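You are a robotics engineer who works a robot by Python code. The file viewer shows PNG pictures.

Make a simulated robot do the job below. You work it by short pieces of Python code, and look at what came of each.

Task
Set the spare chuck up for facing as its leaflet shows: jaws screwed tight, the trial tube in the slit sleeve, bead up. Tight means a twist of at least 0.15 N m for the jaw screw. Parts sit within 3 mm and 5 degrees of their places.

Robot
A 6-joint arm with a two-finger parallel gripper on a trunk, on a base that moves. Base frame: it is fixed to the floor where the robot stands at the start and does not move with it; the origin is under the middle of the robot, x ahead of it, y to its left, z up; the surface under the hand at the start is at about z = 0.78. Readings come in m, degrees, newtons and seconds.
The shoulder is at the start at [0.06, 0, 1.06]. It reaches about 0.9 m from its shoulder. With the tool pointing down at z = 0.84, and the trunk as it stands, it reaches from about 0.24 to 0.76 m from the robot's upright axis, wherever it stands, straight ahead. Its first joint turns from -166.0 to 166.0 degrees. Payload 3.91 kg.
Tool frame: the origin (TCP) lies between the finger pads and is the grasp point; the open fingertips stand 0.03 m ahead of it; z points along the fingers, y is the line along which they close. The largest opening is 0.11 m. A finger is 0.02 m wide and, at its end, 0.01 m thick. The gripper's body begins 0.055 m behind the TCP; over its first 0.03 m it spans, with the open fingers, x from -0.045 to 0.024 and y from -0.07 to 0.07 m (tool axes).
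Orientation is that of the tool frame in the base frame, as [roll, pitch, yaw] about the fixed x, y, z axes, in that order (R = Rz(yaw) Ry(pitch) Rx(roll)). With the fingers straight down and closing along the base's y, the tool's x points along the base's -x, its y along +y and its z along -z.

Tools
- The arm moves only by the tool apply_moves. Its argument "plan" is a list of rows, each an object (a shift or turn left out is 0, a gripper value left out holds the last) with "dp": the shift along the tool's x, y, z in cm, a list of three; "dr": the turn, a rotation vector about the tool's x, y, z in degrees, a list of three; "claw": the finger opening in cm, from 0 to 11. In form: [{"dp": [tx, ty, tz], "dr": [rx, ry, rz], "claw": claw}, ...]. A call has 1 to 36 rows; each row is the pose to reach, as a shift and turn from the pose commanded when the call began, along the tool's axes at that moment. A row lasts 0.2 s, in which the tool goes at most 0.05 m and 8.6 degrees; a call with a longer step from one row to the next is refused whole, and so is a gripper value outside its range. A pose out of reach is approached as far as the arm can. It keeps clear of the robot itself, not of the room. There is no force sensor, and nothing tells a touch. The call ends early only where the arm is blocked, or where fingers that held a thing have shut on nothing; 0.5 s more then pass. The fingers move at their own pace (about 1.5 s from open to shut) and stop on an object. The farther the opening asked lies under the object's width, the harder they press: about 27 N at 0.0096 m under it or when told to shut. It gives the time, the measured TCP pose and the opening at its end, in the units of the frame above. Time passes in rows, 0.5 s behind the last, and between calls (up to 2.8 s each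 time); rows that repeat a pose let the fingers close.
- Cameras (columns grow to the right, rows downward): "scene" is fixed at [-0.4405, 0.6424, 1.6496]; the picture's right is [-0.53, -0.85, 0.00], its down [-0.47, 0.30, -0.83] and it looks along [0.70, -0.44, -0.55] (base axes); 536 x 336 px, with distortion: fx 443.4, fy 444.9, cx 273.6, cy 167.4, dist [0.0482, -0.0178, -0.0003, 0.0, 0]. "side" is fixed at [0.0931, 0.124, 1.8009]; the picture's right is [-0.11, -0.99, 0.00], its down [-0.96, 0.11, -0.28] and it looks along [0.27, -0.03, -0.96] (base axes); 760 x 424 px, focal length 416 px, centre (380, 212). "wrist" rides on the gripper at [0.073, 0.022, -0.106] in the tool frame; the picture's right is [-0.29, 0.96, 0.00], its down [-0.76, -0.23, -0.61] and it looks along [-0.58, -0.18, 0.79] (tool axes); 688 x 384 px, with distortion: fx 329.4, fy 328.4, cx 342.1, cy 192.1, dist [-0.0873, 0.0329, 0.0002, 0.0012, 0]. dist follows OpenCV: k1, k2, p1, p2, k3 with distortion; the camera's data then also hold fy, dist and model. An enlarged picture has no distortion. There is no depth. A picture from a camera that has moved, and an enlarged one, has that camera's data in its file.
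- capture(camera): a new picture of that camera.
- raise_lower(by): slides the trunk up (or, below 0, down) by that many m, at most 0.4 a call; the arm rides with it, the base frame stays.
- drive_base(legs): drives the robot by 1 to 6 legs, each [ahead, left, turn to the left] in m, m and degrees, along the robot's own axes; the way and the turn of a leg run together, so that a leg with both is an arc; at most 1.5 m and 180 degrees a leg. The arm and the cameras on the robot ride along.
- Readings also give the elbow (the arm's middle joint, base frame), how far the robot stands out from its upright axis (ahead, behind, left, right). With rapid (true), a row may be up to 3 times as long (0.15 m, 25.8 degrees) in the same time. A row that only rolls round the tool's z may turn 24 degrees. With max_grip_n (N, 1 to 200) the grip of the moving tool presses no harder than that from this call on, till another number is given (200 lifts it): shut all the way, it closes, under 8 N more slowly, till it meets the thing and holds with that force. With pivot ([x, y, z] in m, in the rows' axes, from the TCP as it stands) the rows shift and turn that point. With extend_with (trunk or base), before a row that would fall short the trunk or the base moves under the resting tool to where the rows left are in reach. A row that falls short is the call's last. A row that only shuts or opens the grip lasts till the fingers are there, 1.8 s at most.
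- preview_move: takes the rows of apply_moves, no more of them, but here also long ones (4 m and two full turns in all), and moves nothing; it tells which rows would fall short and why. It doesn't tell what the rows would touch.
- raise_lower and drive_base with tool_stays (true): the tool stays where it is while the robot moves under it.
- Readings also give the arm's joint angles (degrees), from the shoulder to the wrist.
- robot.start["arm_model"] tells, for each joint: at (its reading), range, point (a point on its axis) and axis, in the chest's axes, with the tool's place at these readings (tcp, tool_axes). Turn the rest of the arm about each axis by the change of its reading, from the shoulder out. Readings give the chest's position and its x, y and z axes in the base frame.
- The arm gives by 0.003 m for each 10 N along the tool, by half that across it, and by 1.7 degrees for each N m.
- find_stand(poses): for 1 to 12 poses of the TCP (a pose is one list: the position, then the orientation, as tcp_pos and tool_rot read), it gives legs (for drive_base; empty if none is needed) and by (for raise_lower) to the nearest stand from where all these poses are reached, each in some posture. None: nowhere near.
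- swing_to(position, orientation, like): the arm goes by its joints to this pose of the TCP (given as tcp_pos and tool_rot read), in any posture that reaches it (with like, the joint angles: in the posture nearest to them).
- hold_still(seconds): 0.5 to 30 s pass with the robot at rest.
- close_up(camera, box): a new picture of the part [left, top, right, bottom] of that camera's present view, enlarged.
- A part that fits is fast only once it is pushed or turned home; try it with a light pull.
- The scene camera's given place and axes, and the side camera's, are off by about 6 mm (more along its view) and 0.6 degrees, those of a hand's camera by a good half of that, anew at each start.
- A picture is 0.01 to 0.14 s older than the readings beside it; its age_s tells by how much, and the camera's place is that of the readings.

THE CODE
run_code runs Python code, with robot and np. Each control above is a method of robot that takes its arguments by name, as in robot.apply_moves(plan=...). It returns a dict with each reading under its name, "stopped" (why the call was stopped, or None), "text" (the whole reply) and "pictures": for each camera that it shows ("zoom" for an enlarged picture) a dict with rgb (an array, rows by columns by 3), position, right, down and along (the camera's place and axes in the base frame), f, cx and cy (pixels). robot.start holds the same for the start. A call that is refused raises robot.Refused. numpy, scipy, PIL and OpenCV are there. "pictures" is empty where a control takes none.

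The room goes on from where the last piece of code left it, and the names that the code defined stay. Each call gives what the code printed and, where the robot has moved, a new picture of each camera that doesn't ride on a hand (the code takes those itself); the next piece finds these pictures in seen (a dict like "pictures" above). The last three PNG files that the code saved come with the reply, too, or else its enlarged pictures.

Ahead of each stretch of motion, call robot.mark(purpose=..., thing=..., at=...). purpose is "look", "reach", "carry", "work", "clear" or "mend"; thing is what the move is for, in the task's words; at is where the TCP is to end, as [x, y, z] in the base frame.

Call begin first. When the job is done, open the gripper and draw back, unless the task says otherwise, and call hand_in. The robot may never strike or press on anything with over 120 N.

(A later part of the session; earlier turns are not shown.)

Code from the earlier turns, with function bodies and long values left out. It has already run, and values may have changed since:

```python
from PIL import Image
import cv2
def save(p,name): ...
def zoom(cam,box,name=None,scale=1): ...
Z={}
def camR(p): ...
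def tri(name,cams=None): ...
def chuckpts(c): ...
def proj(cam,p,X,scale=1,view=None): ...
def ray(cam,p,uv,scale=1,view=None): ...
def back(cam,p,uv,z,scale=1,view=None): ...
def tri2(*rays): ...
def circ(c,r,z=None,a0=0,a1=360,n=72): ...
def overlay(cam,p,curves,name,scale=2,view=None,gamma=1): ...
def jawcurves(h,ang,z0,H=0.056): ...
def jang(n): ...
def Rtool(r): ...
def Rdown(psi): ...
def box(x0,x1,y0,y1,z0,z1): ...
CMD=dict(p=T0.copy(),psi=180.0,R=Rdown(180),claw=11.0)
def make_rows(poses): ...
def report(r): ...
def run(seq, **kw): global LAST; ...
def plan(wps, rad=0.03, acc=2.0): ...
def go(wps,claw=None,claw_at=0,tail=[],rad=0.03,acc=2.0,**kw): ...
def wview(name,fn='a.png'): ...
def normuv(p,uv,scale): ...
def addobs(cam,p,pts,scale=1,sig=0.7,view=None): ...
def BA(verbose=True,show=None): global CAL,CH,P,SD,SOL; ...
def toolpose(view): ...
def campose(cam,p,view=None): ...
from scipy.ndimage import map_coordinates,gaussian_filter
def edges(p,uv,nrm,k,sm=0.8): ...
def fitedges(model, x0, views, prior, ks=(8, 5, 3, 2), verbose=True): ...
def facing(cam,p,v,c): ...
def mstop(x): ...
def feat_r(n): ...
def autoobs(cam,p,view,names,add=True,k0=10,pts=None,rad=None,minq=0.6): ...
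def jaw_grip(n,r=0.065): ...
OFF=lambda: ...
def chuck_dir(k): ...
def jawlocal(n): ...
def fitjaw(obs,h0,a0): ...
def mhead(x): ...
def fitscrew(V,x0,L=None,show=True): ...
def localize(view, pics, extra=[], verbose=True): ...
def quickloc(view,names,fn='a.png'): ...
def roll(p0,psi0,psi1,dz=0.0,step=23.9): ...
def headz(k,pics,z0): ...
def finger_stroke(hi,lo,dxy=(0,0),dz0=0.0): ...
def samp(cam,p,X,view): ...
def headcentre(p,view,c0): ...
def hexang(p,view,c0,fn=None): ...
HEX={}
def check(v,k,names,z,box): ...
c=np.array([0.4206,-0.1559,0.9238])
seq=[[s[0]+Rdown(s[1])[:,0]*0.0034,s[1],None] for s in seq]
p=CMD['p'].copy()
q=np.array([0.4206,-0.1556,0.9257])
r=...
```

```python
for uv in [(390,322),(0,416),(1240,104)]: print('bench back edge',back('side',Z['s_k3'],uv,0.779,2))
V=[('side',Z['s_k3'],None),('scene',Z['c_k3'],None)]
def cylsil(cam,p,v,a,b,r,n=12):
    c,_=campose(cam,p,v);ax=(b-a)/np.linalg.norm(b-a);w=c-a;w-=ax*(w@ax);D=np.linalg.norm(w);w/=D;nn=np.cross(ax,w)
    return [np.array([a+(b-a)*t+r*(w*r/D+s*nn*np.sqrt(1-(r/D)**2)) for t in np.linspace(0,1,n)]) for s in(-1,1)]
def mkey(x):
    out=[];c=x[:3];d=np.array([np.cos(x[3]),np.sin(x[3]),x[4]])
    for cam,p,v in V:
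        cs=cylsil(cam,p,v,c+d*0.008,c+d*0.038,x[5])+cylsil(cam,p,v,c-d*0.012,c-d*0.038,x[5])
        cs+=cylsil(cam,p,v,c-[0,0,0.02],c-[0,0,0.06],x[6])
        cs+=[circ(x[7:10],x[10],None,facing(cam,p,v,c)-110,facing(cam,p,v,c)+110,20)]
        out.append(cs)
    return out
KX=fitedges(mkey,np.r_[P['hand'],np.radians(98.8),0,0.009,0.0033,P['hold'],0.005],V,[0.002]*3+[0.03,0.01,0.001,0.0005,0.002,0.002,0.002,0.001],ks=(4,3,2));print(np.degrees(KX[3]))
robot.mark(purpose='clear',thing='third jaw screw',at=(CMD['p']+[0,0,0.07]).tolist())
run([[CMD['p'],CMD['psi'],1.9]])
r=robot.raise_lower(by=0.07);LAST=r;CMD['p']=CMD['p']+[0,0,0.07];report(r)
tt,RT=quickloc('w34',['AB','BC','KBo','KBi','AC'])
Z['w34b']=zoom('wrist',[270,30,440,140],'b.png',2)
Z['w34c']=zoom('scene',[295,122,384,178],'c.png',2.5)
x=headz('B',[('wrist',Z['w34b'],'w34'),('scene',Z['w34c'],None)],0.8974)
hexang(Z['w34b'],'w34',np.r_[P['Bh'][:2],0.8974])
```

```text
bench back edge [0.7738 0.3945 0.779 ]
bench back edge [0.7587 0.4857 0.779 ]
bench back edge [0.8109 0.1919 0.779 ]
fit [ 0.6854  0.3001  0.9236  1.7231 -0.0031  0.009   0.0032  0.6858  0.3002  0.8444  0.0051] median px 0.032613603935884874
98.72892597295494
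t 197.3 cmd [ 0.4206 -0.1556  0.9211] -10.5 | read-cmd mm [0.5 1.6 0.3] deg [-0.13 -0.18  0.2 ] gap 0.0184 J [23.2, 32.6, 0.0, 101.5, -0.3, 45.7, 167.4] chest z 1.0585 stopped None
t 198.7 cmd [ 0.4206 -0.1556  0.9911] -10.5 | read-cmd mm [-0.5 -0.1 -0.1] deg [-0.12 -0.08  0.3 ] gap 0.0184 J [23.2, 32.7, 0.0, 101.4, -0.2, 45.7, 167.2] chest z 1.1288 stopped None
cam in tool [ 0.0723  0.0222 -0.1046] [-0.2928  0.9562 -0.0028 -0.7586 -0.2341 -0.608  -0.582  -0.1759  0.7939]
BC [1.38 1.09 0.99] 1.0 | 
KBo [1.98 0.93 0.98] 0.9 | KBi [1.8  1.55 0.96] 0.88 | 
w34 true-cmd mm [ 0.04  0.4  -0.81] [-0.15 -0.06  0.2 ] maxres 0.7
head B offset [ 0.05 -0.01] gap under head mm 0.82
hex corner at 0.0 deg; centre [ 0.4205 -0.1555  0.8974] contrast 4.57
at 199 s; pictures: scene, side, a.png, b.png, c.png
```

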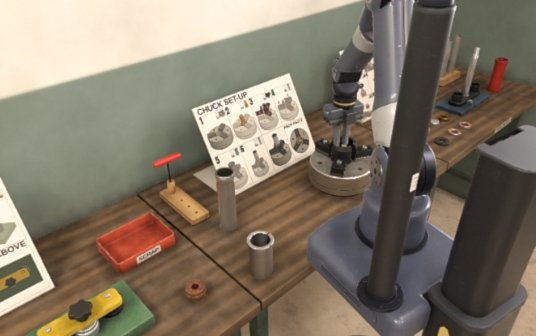

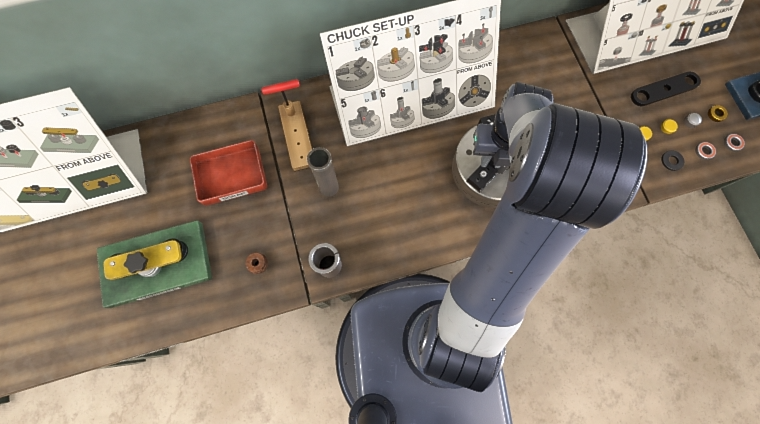

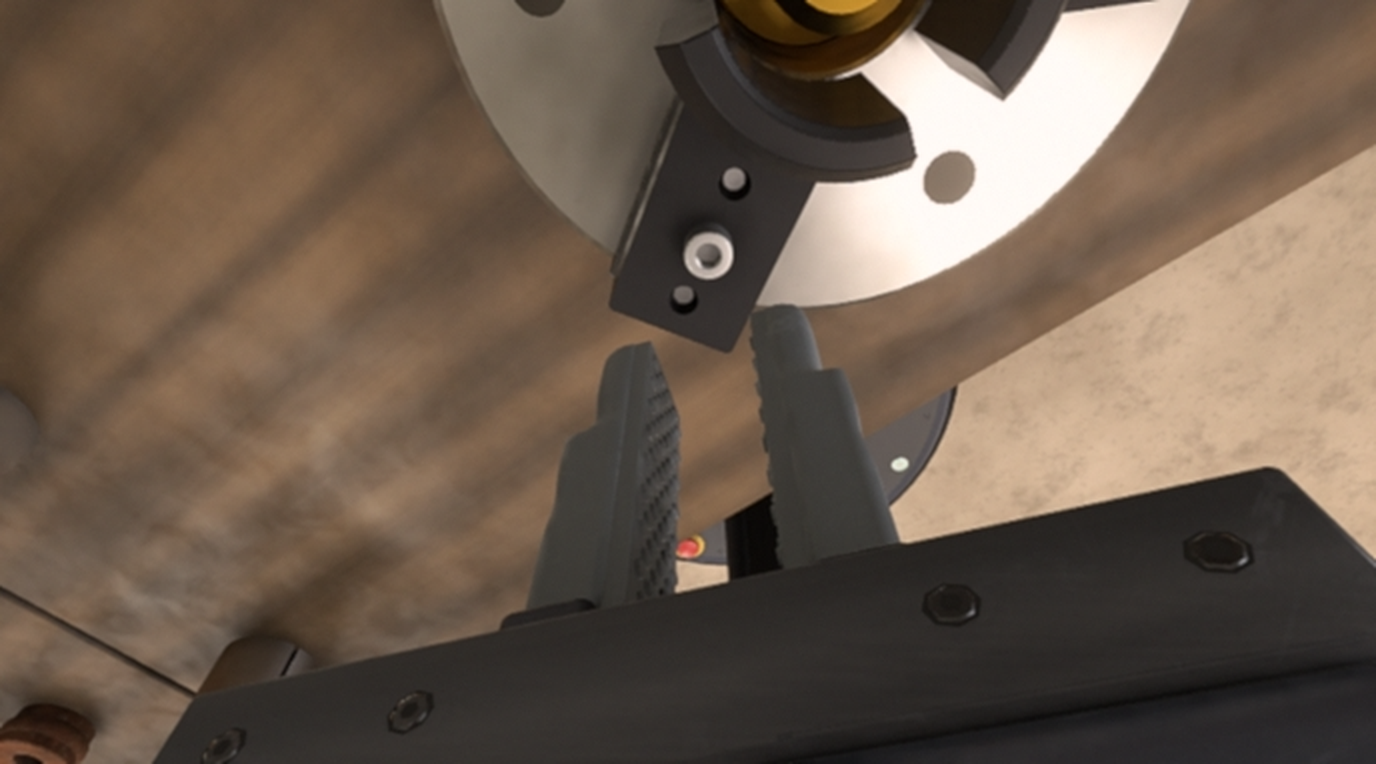

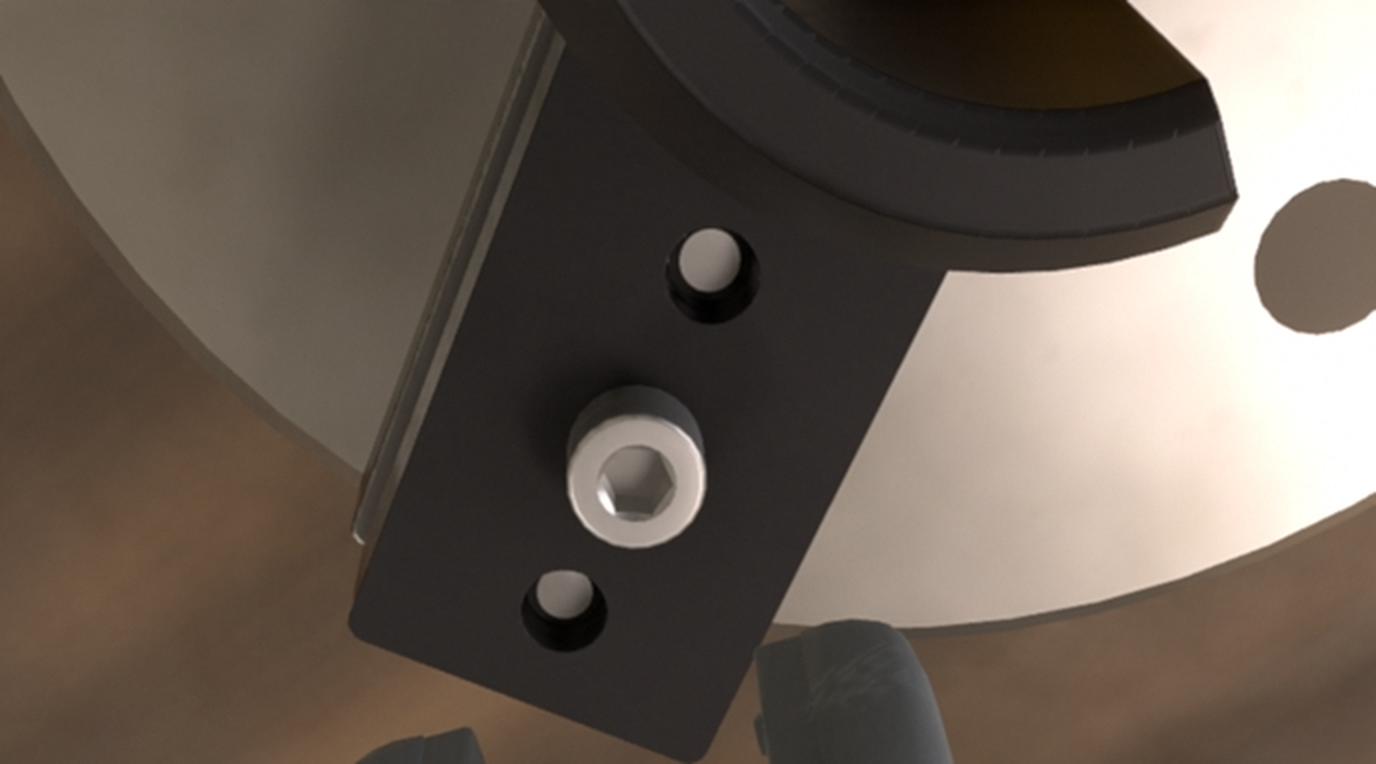

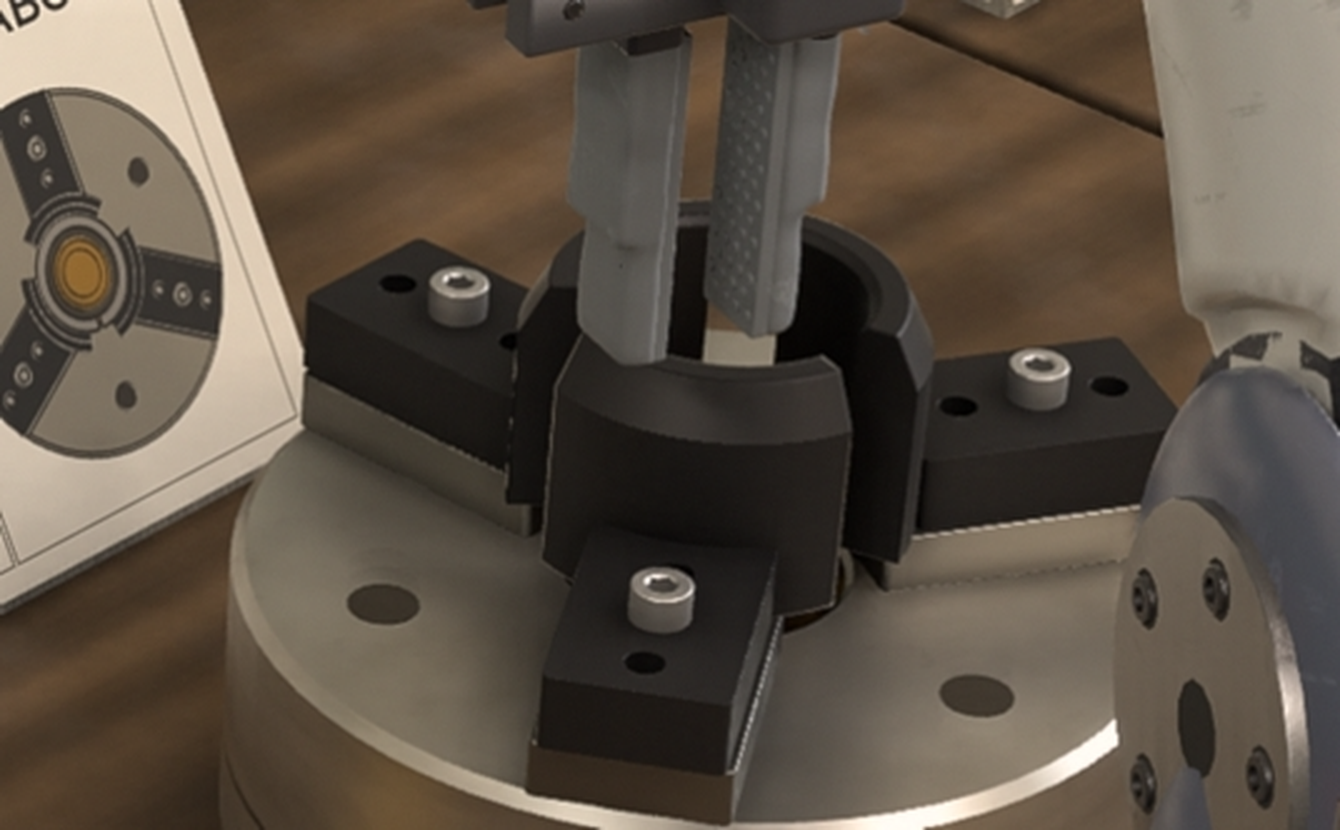

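```python
g=KX[:3]+[0.0003,-0.0002,-0.021];psi=98.7
wps=[([0.595,0.275,0.99],85,0.045),([g[0],g[1],0.985],psi,0.025),(g+[0,0,0.02],psi,0.02),(g,psi,0.01)]
seq=plan(wps,rad=0.02)
pv=robot.preview_move(plan=make_rows([(s[0],Rdown(s[1]),None) for s in seq]))['text'];print(pv,len(seq))
if pv.startswith('every'):
    robot.mark(purpose='reach',thing='T-handle hex key',at=g.tolist())
    r=go(wps,rad=0.02,claw=3.4,claw_at=3)
    wview('w35','a.png')
    Z['w35c']=zoom('scene',[118,128,217,195],'c.png',2.5)
    Z['s_ABC']=zoom('side',[440,116,567,187],'b.png',2)
```

```text
every row is in reach 23
t 204.4 cmd [0.6857 0.2999 0.9026] 98.7 | read-cmd mm [-0.1  2.   0.7] deg [-0.21  0.07 -0.3 ] gap 0.0335 J [-25.7, 87.7, 0.0, 8.0, -0.1, 84.3, 107.3] chest z 1.1296 stopped None
cam in tool [ 0.0724  0.0225 -0.1051] [-0.2905  0.9569  0.0014 -0.7604 -0.23   -0.6073 -0.5808 -0.1775  0.7945]
at 204 s; pictures: scene, side, a.png, c.png, b.png
```

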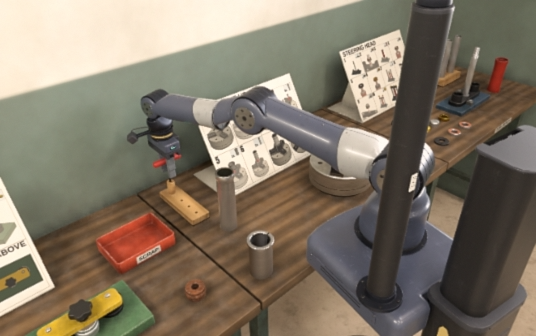

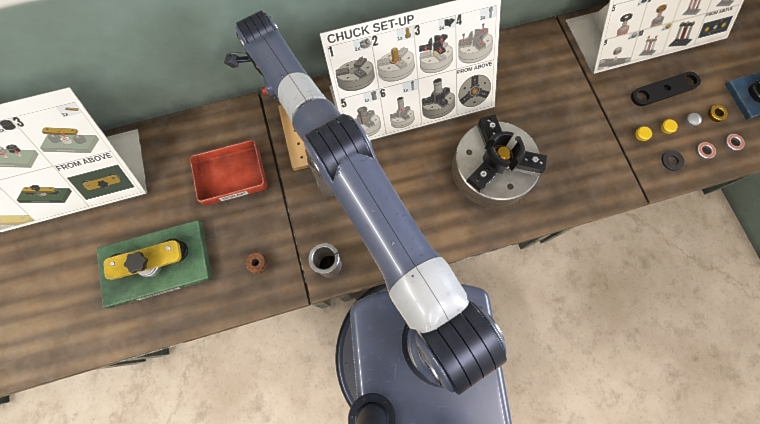

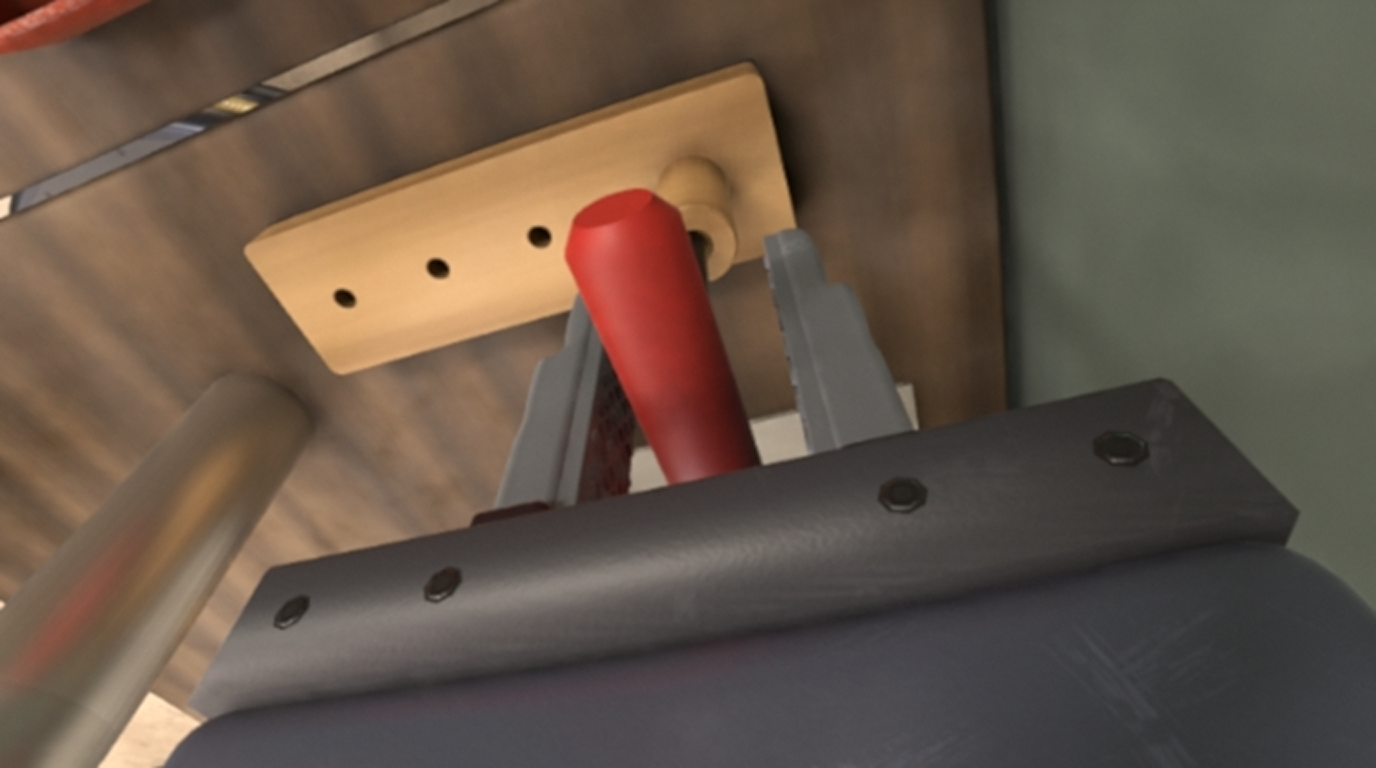

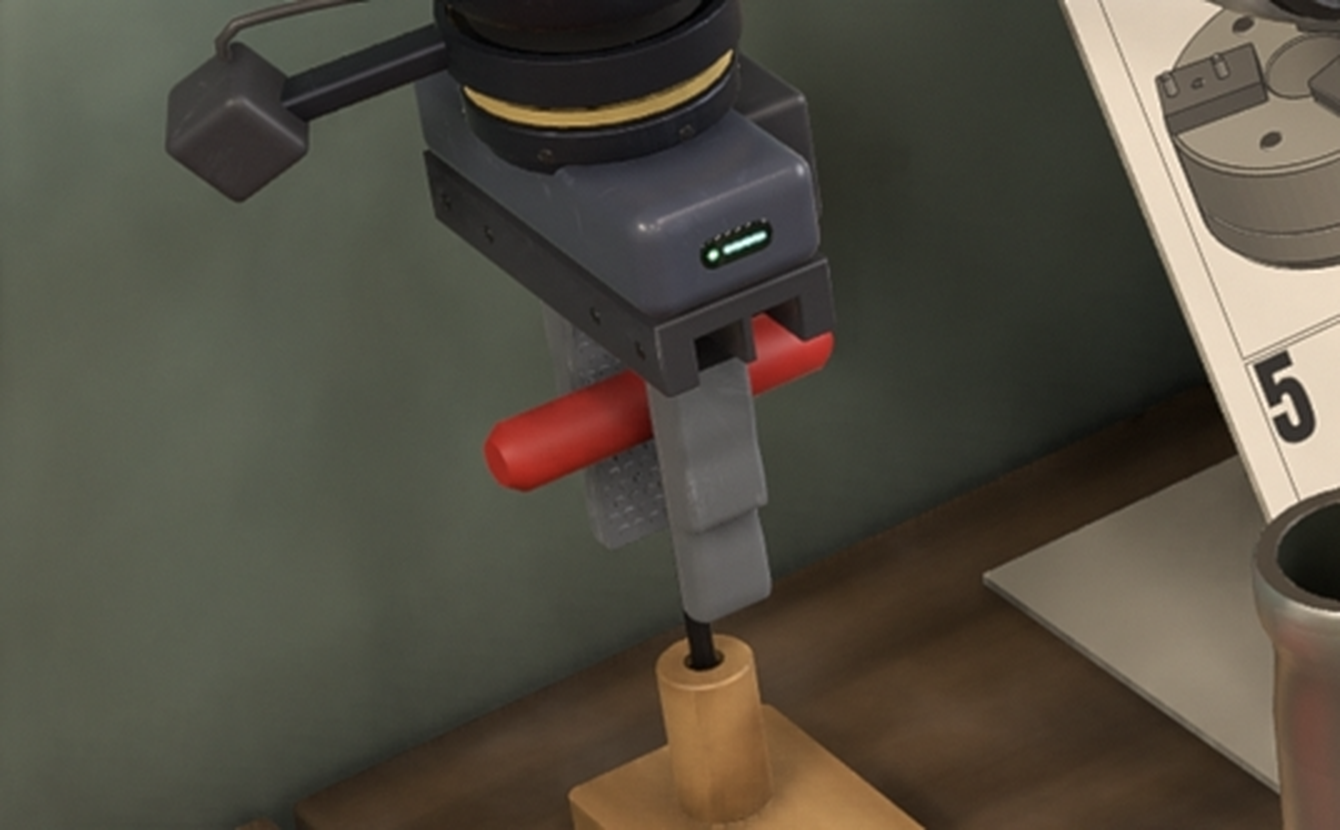

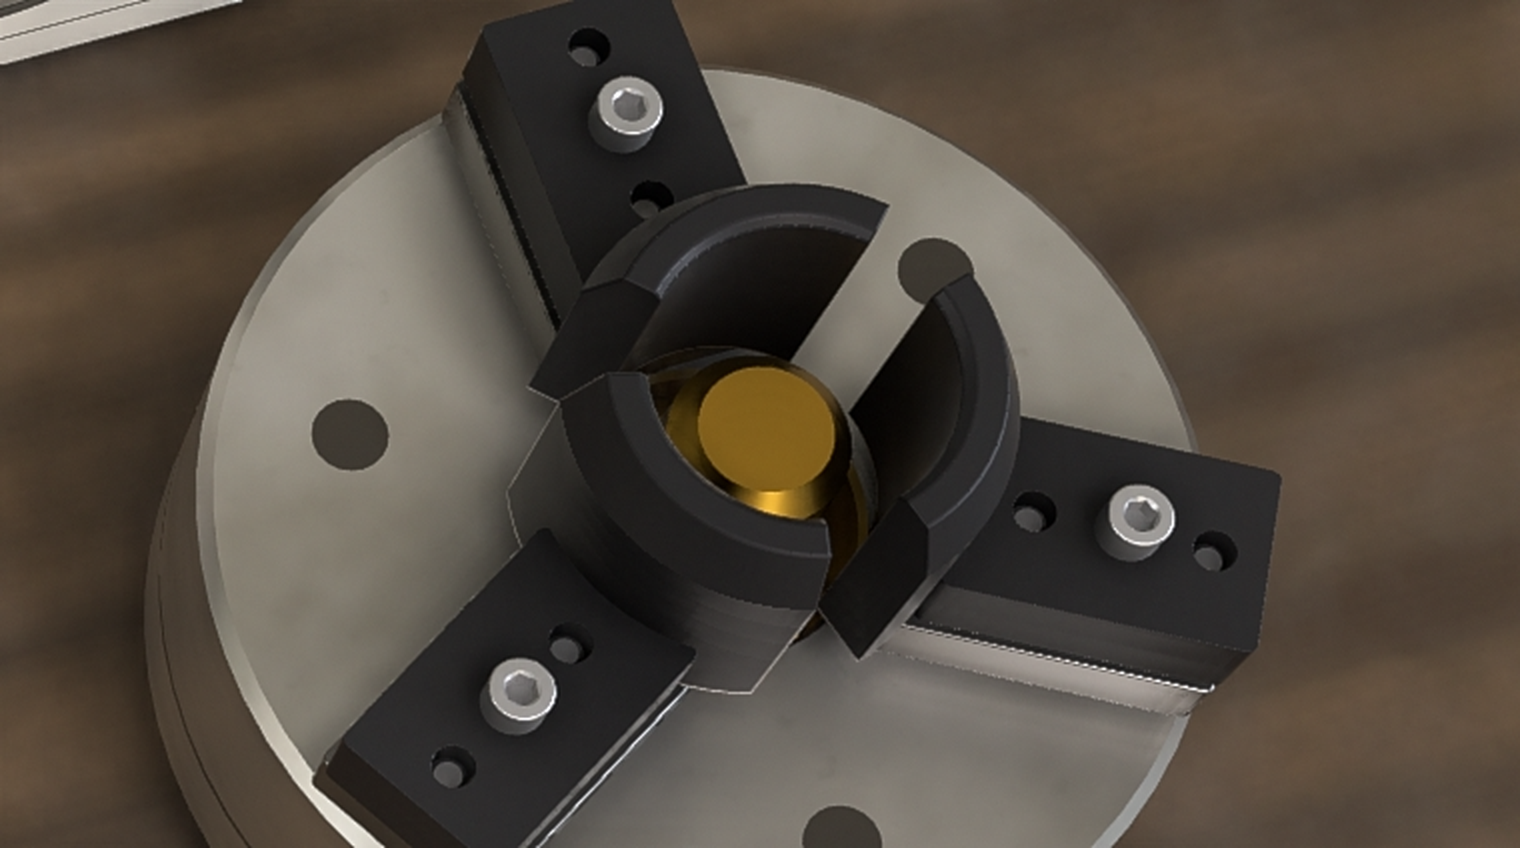

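```python
for i,uv in zip('123',[(345,298),(438,268),(540,236)]): P['H'+i]=np.r_[P['S'+i][:2],0.8012]
P['hend']=KX[:3]+0.0457*np.array([np.cos(KX[3]),np.sin(KX[3]),0])
tt,RT=localize('w35',[('wrist',Z.setdefault('w35a',zoom('wrist',[120,10,480,250],'a.png',2)),2,{}),('scene',Z['w35c'],2.5,dict(T4=(446,202),T3=(488,234),T2=(596,316),T1=(640,349)))])
o=autoobs('wrist',Z['w35a'],'w35',['H1','H2','H3'],add=False,rad=0.0044,k0=6)
tt,RT=localize('w35',[('wrist',Z['w35a'],1,o),('scene',Z['w35c'],2.5,dict(T4=(446,202),T3=(488,234),T2=(596,316),T1=(640,349)))])
print(RT.T@(KX[:3]-tt)*1000,RT.T@(KX[7:10]-tt)*1000)
def mhandle(x,p):
    c=x[:3];d=np.array([1,x[3],x[4]]);e=c+d*0.045
    a=np.radians(np.linspace(0,350,36))
    return [cylsil('wrist',p,'tool',c-d*0.0,c+d*0.038,0.009)+[e+x[5]*np.c_[0*a,np.cos(a),np.sin(a)]]]
x=fitedges(lambda x:mhandle(x,Z['w35a']),np.r_[RT.T@(KX[:3]-tt),0,0,0.006],[('wrist',Z['w35a'],'tool')],[0.002,0.002,0.0005,0.02,0.005,0.001])
overlay('wrist',Z['w35a'],mhandle(x,Z['w35a'])[0],'a.png',2,'tool')
```

```text
w35 true-cmd mm [0.56 1.64 1.17] [-0.21  0.12 -0.29] maxres 1.0
H1 [-0.19 -0.41  0.93] 1.0 | H2 [ 0.15 -0.03  0.92] 1.0 | H3 [0.46 0.06 0.93] 1.0 | 
w35 true-cmd mm [0.5  1.65 1.19] [-0.21  0.13 -0.27] maxres 1.0
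[ -1.3789  -1.0607 -19.7986] [-1.1245 -0.4784 59.427 ]
fit [-0.0017 -0.0012 -0.0194 -0.0072  0.0004  0.0059] median px 0.15696182126614475
at 204 s; pictures: a.png
```

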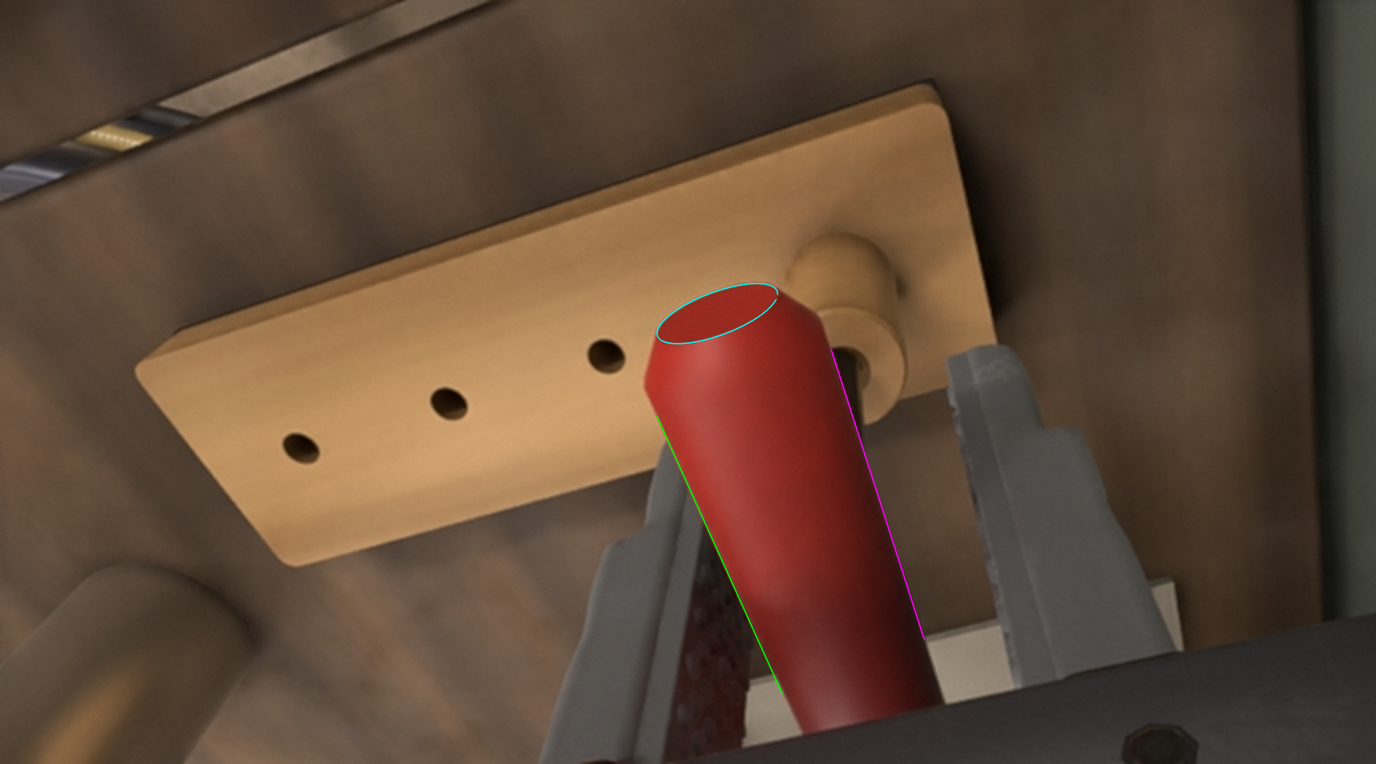

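```python
def profile(cam,p,v,c,z0,z1):
    a=np.radians(facing(cam,p,v,c));n=np.array([-np.sin(a),np.cos(a),0]);ss=np.arange(-5,5.01,0.25)
    X=np.array([[np.r_[c[:2],z]+n*s/1000 for z in np.linspace(z0,z1,60)] for s in ss]);uv=proj(cam,p,X.reshape(-1,3),1,v)
    g=map_coordinates(p['rgb'].astype(float).mean(-1),[uv[:,1],uv[:,0]],order=1).reshape(X.shape[:2]).mean(1)
    print(cam,'facing',np.degrees(a).round(1));print(' '.join(f'{s:.2f}:{v:.0f}' for s,v in zip(ss,g)))
profile('side',Z['s_k3'],None,KX,0.878,0.895);profile('scene',Z['c_k3'],None,KX,0.87,0.90)
im=Image.new('RGB',(1500,500))
for i,k in enumerate('ABC'):
    c=np.r_[P[k+'h'][:2],0.8973];u=np.linspace(-0.008,0.008,500);X=np.stack(np.broadcast_arrays(c[0]+u[None,:],c[1]-u[:,None],c[2]),-1)
    uv=proj('side',Z['s_ABC'],X.reshape(-1,3)).reshape(500,500,2).astype(np.float32);t=cv2.remap(Z['s_ABC']['rgb'],uv[...,0],uv[...,1],cv2.INTER_CUBIC)
    for j in range(6):
        a=np.radians(HEX[k]+60*j);cv2.line(t,(int(250+120*np.cos(a)),int(250-120*np.sin(a))),(int(250+180*np.cos(a)),int(250-180*np.sin(a))),(255,0,0),1)
    im.paste(Image.fromarray(t),(500*i,0))
im.save('a.png');print(HEX)
```

```text
side facing -163.3
-5.00:61 -4.75:62 -4.50:62 -4.25:62 -4.00:63 -3.75:63 -3.50:61 -3.25:52 -3.00:42 -2.75:39 -2.50:38 -2.25:35 -2.00:32 -1.75:32 -1.50:34 -1.25:35 -1.00:35 -0.75:35 -0.50:35 -0.25:35 0.00:35 0.25:35 0.50:35 0.75:35 1.00:35 1.25:34 1.50:34 1.75:37 2.00:40 2.25:41 2.50:40 2.75:39 3.00:41 3.25:50 3.50:61 3.75:66 4.00:66 4.25:66 4.50:66 4.75:65 5.00:65
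scene facing 162.8
-5.00:72 -4.75:72 -4.50:72 -4.25:73 -4.00:74 -3.75:72 -3.50:63 -3.25:48 -3.00:34 -2.75:25 -2.50:23 -2.25:24 -2.00:25 -1.75:25 -1.50:25 -1.25:25 -1.00:25 -0.75:25 -0.50:25 -0.25:26 0.00:28 0.25:30 0.50:30 0.75:30 1.00:30 1.25:30 1.50:30 1.75:30 2.00:30 2.25:33 2.50:41 2.75:51 3.00:60 3.25:64 3.50:64 3.75:62 4.00:62 4.25:61 4.50:61 4.75:61 5.00:61
{'A': np.float64(2.0), 'C': np.float64(31.0), 'B': np.float64(55.5)}
at 204 s; pictures: a.png
```

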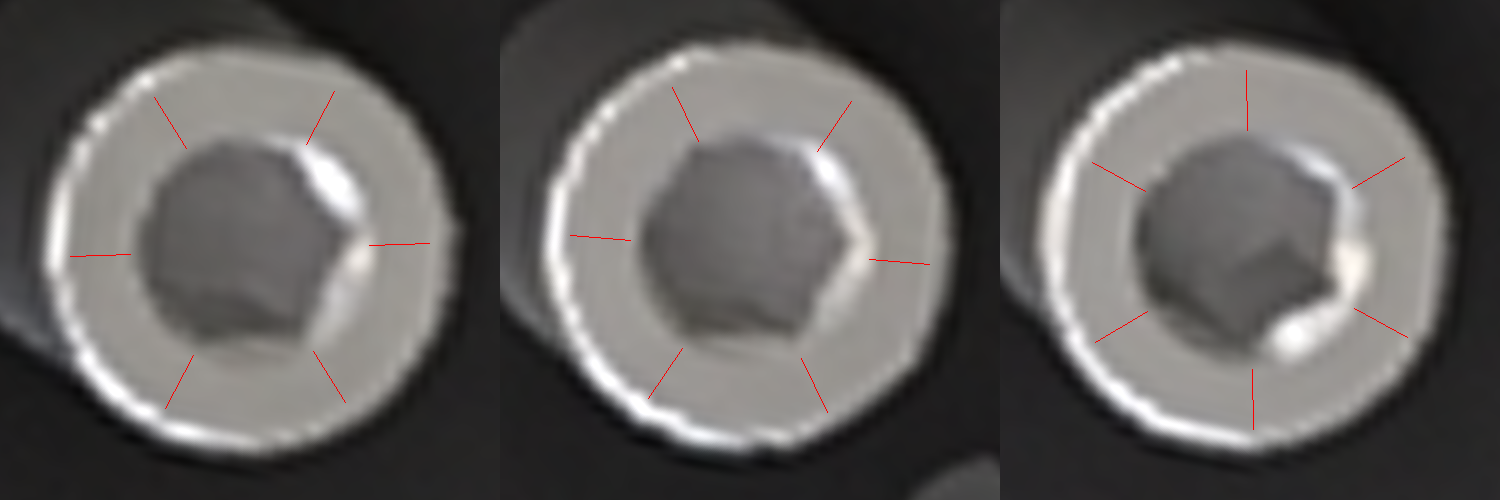

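```python
HEX=dict(A=2.0,B=-1.0,C=30.5)
KEYHOME=dict(p=CMD['p'].copy(),psi=CMD['psi'],true=tt.copy())
r=run([[CMD['p'],CMD['psi'],0.0]])
wview('w36',None);Z['w36a']=zoom('wrist',[120,10,480,250])
p=CMD['p'].copy();psi=CMD['psi']
tg=np.r_[P['Ah'][:2],1.022]+Rdown(302)[:,0]*0.0012+[0.0004,0,0]
wps=[(p+[0,0,0.08],psi,0.02),([0.60,0.265,1.04],psi+35,0.04),([tg[0],tg[1],1.06],290,0.045),(tg+[0,0,0.012],302,0.025),(tg,302,0.008)]
seq=plan(wps,rad=0.015)
pv=robot.preview_move(plan=[dict(dp=a['dp'],dr=[0,0,float(psi-s[1])]) for a,s in zip(make_rows([(s[0],Rdown(s[1]),None) for s in seq]),seq)])['text'];print(pv,len(seq))
if pv.startswith('every') and 0.015<r['finger_gap']<0.02:
    robot.mark(purpose='carry',thing='T-handle hex key',at=[tg[0],tg[1],1.0])
    r=go(wps,rad=0.015)
    tt,RT=quickloc('w37',['AC','KAo','KCo','KCi'])
    Z['w37b']=zoom('wrist',[285,50,405,118],'b.png',2)
    Z['w37c']=zoom('scene',[280,108,369,164],'c.png',2.5)
```

```text
t 205.2 cmd [0.6857 0.2999 0.9026] 98.7 | read-cmd mm [0.1 2.2 1.4] deg [-0.23  0.17  0.1 ] gap 0.0173 J [-25.8, 87.9, 0.0, 7.7, -0.1, 84.5, 106.9] chest z 1.1296 stopped None
cam in tool [ 0.0728  0.0223 -0.105 ] [-0.2881  0.9576 -0.0014 -0.7602 -0.2296 -0.6077 -0.5823 -0.174   0.7941]
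every row is in reach 32
t 212.5 cmd [ 0.5439 -0.2005  1.022 ] 302.0 | read-cmd mm [0.6 0.6 1.1] deg [-0.24  0.2  -0.  ] gap 0.017 J [22.4, 45.1, 0.0, 71.9, -0.3, 62.9, -144.3] chest z 1.1297 stopped None
cam in tool [ 0.0722  0.0235 -0.1053] [-0.2891  0.9573  0.0015 -0.7611 -0.2289 -0.6069 -0.5806 -0.1766  0.7948]

KAo [-0.02  1.34  0.93] 0.85 | KCi [-0.47  1.25  0.98] 0.94 | 
w37 true-cmd mm [-0.06  0.02  0.61] [-0.28  0.14  0.01] maxres 0.5
at 213 s; pictures: scene, side, a.png, b.png, c.png
```

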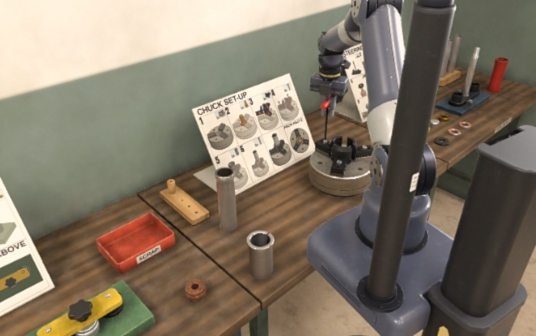

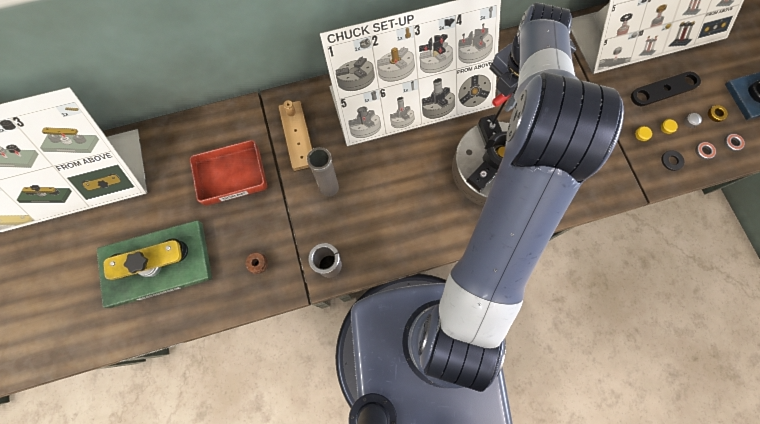

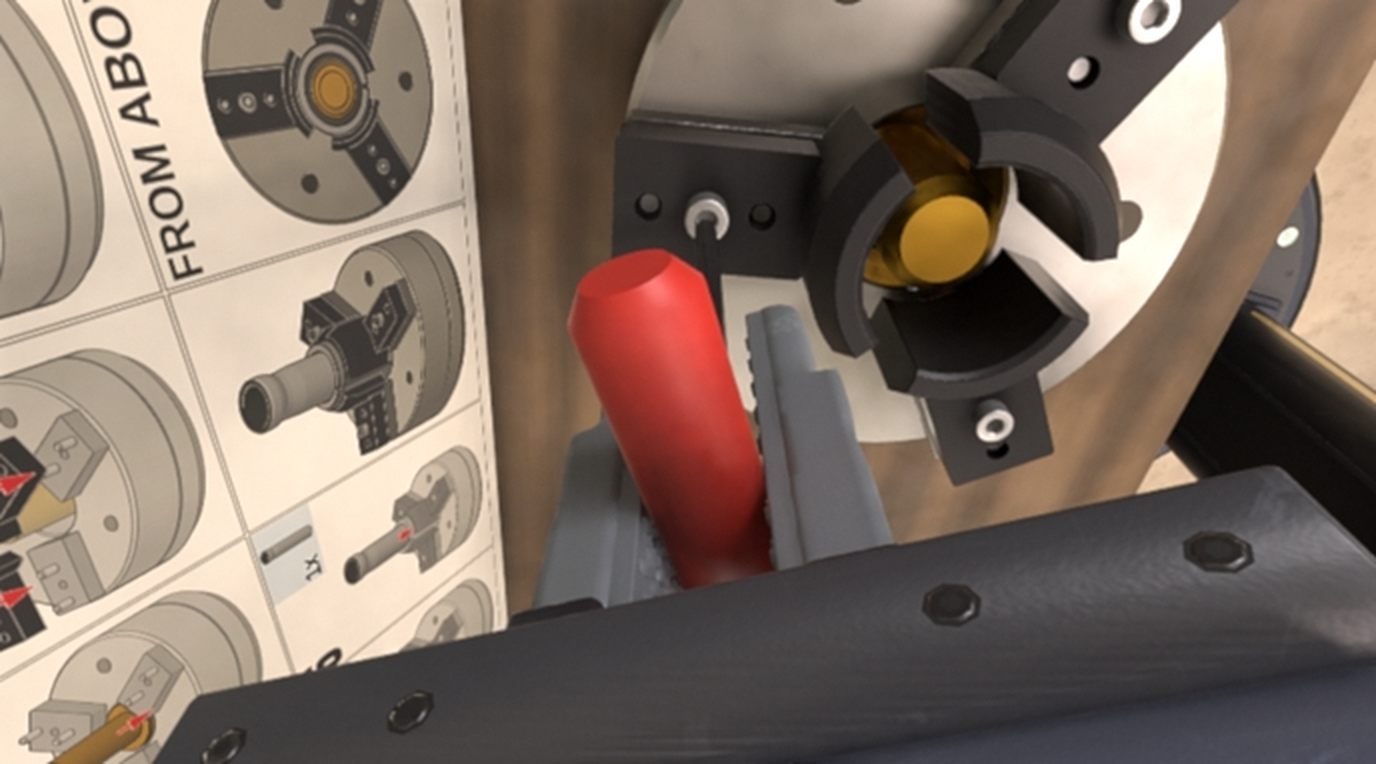

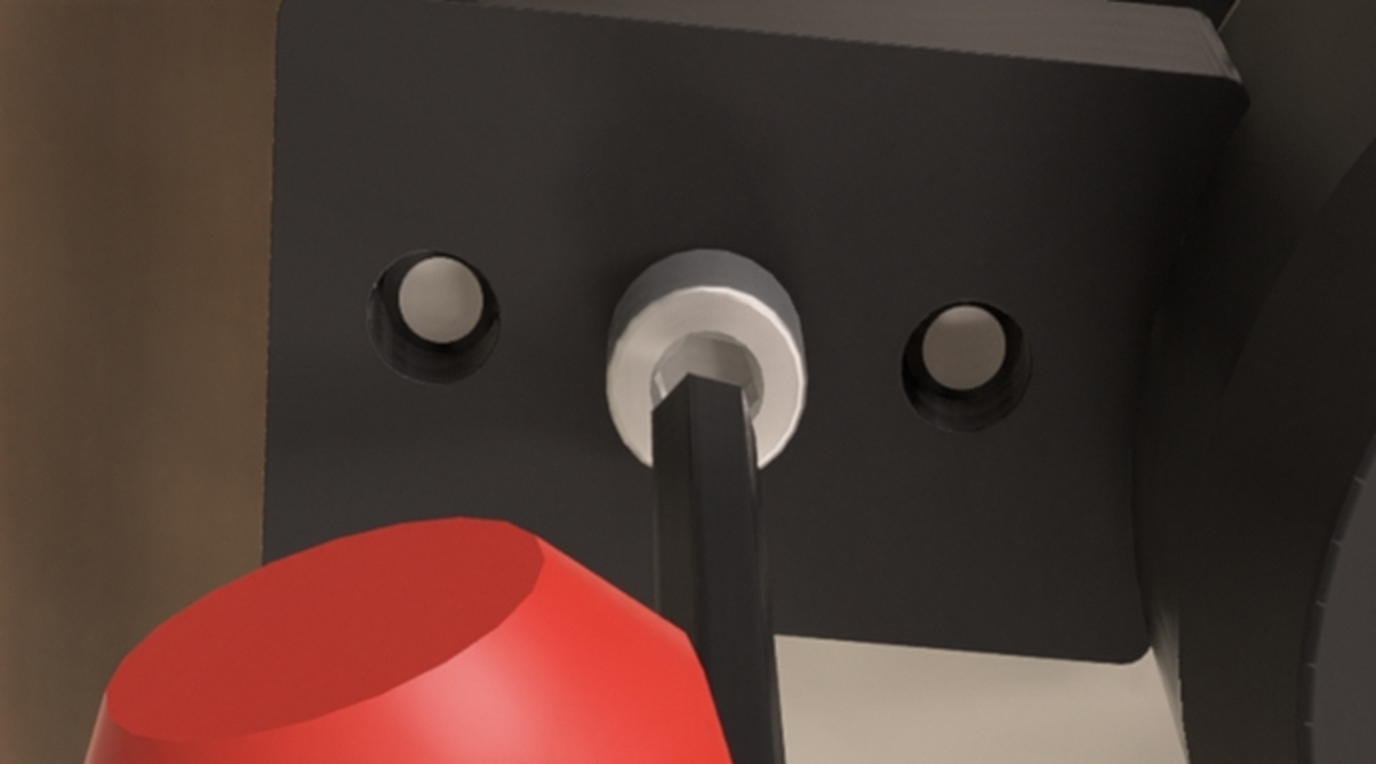

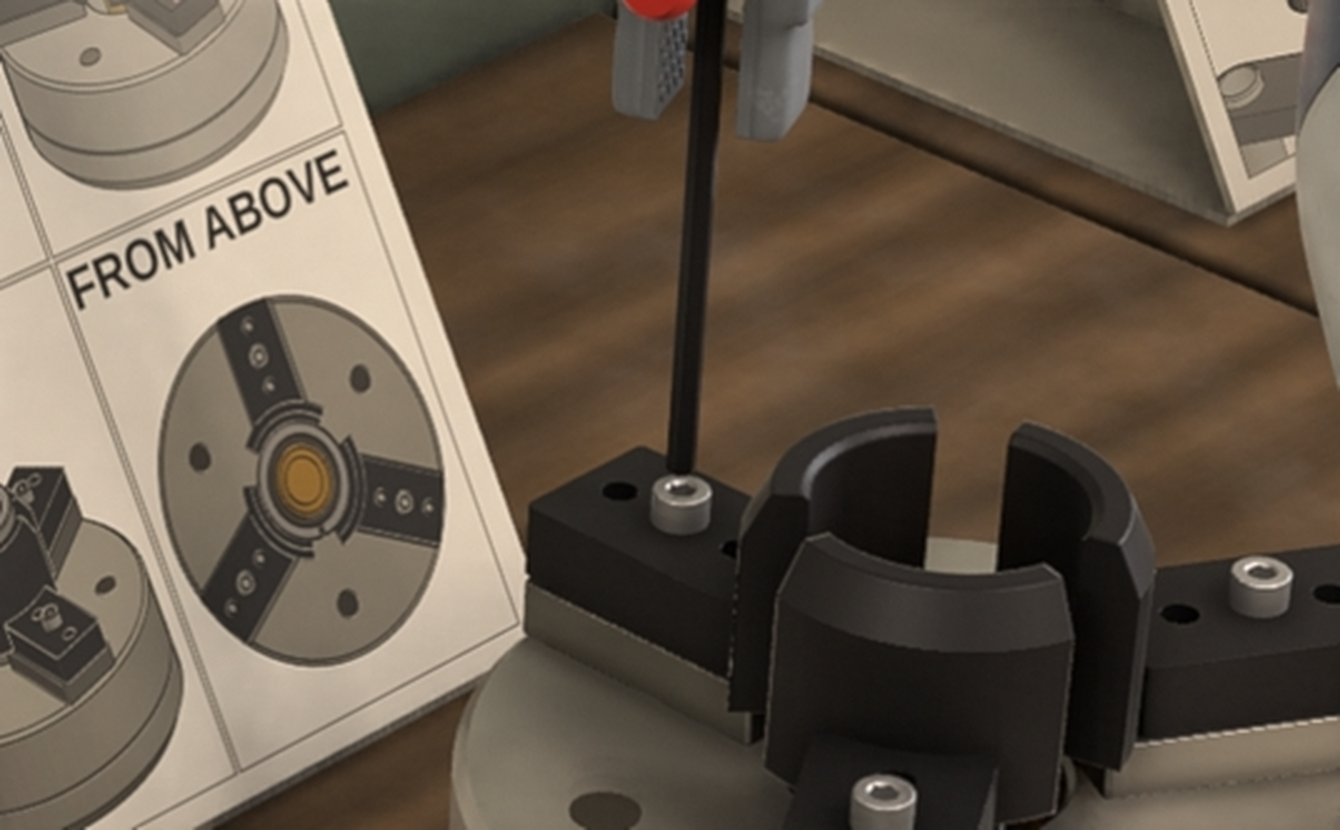

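```python
for k in 'ABC': P['Hd'+k]=np.r_[P[k+'h'][:2],0.8975]
o=autoobs('wrist',Z['w37a'],'w37',['KAo','KCi'],add=False,rad=0.0043,k0=4)
tt,RT=localize('w37',[('wrist',Z['w37a'],1,o),('wrist',Z['w37b'],2,dict(HdA=(707,387)))])
tip=tri2(ray('wrist',Z['w37b'],(705,424),2,'w37'),ray('scene',Z['w37c'],(680.5,466),2.5))
hd=tri2(ray('wrist',Z['w37b'],(707,387),2,'w37'),ray('scene',Z['w37c'],(682,489),2.5))
TIP=RT.T@(tip-tt);print('tip in tool',TIP*1000,'tip-head',(tip-hd)*1000,hd-P['HdA'])
hexc=lambda c,a:circ(c,0.0033,None,a,a+360,7)
overlay('wrist',Z['w37b'],[hexc(tip,302)],'a.png',2,'w37');overlay('scene',Z['w37c'],[hexc(tip,302)],'b.png',2.5,gamma=0.6)
```

```text
KAo [-0.04  0.15  0.94] 0.9 | KCi [-0.08 -0.02  0.99] 0.94 | 
w37 true-cmd mm [-0.18  0.18  0.75] [-0.27  0.14  0.04] maxres 1.1
tip in tool [ -1.8332  -0.6619 119.3781] tip-head [0.2161 0.5435 6.0148] [-0.0001 -0.     -0.0002]
at 213 s; pictures: a.png, b.png
```

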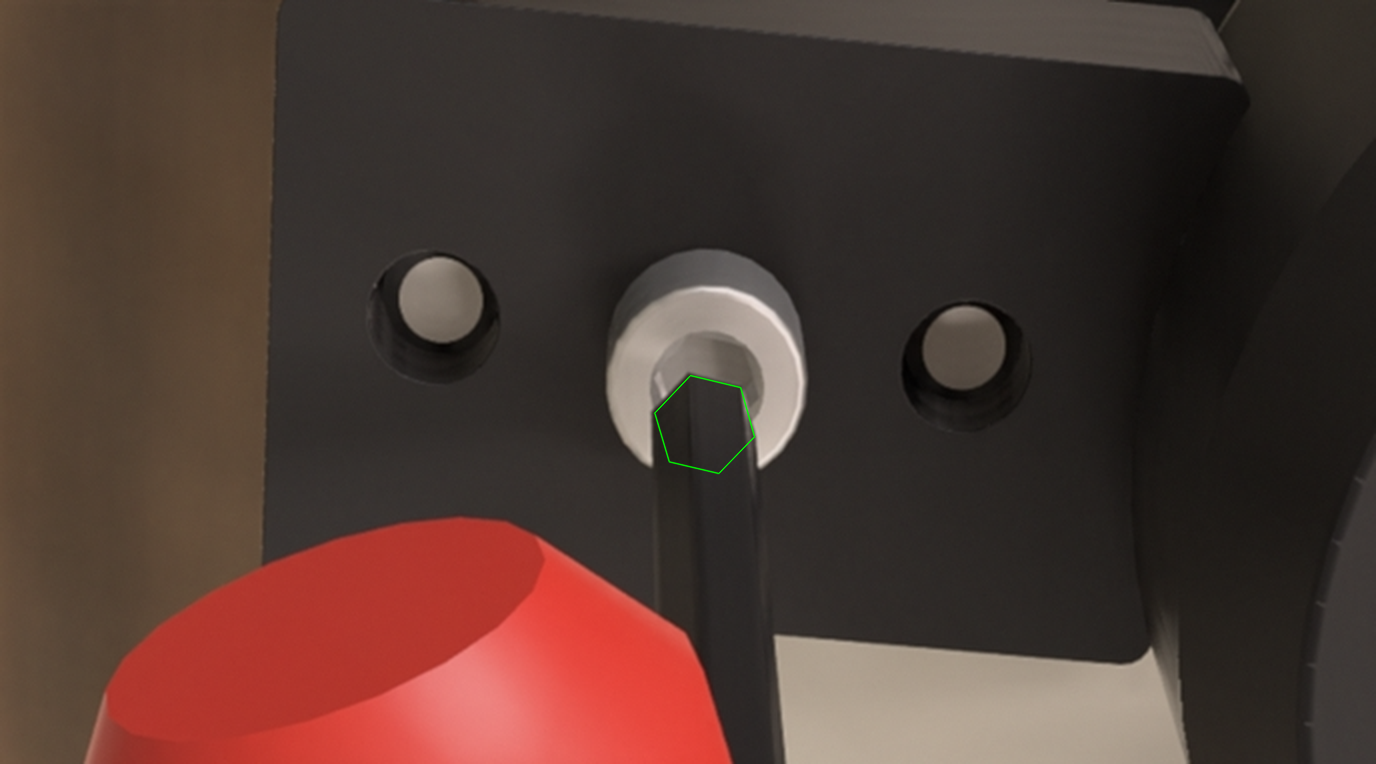

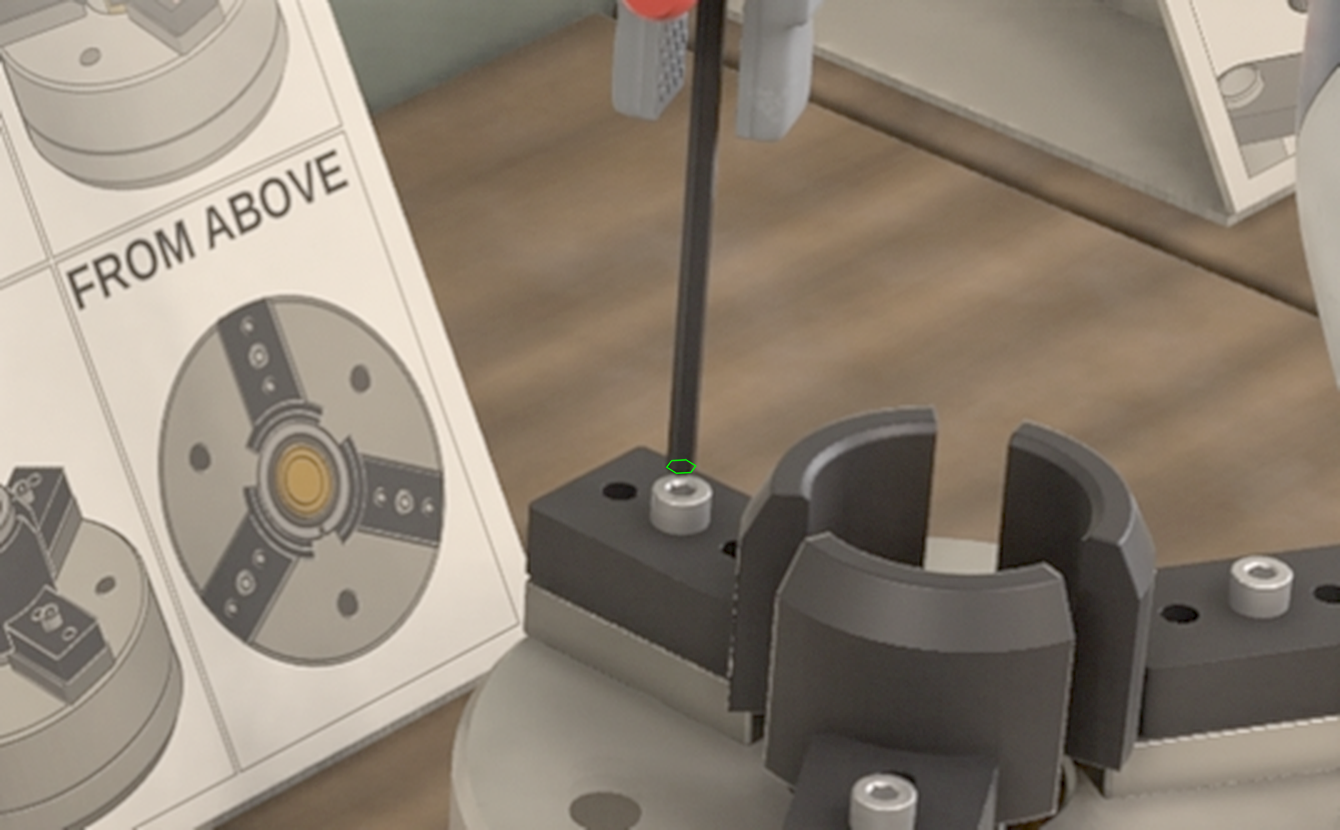

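```python
robot.mark(purpose='work',thing='far jaw screw with the T key',at=(CMD['p']-[0,0,0.011]).tolist())
p=CMD['p']+[-0.0002,-0.0005,0]
r=run([[p-[0,0,z],302,None] for z in(0.002,0.004,0.0055,0.007,0.0085,0.0095)])
def keycheck(v,k,names,box,show=True):
    tt,RT=quickloc(v,names,None)
    tp=tt+RT@TIP;print('tip-head mm',((tp-P['Hd'+k])*1000).round(2))
    Z[v+'b']=zoom('wrist',[285,50,405,118],'b.png' if show else None,1.5)
    Z[v+'c']=zoom('scene',box,'c.png' if show else None,2)
    Z[v+'h']=ph=zoom('wrist',[120,10,480,250])
    x=fitedges(lambda x:mhandle(x,ph),np.r_[-0.0015,0,-0.0196,0,0,0.0059],[('wrist',ph,'tool')],[0.002,0.002,0.0005,0.1,0.01,0.0003],ks=(16,10,5,3,2),verbose=False)
    print('handle in tool',(x[:3]*1000).round(2),'yaw,pitch',np.degrees(x[3:5]).round(2))
BOXA=[280,108,369,164]
keycheck('w38','A',['AC','KAo','KAi','KCi'],BOXA)
```

```text
t 214.0 cmd [ 0.5437 -0.201   1.0125] 302 | read-cmd mm [0.  0.5 0.6] deg [-0.17 -0.11  0.1 ] gap 0.017 J [22.5, 45.8, 0.0, 72.5, -0.1, 61.5, -144.5] chest z 1.1297 stopped None
cam in tool [ 0.0717  0.0227 -0.1068] [-0.2908  0.9568 -0.0005 -0.7597 -0.2312 -0.6078 -0.5816 -0.1764  0.7941]

KAo [-0.13  1.41  0.95] 0.92 | KAi [-0.1   1.25  0.97] 0.96 | KCi [-0.41  1.04  0.98] 0.96 | 
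w38 true-cmd mm [-0.49  0.35  0.76] [-0.2  -0.1   0.05] maxres 0.6
tip-head mm [ 0.15  0.31 -3.62]
handle in tool [ -2.53  -0.23 -19.59] yaw,pitch [0.18 0.06]
at 214 s; pictures: scene, side, b.png, c.png
```

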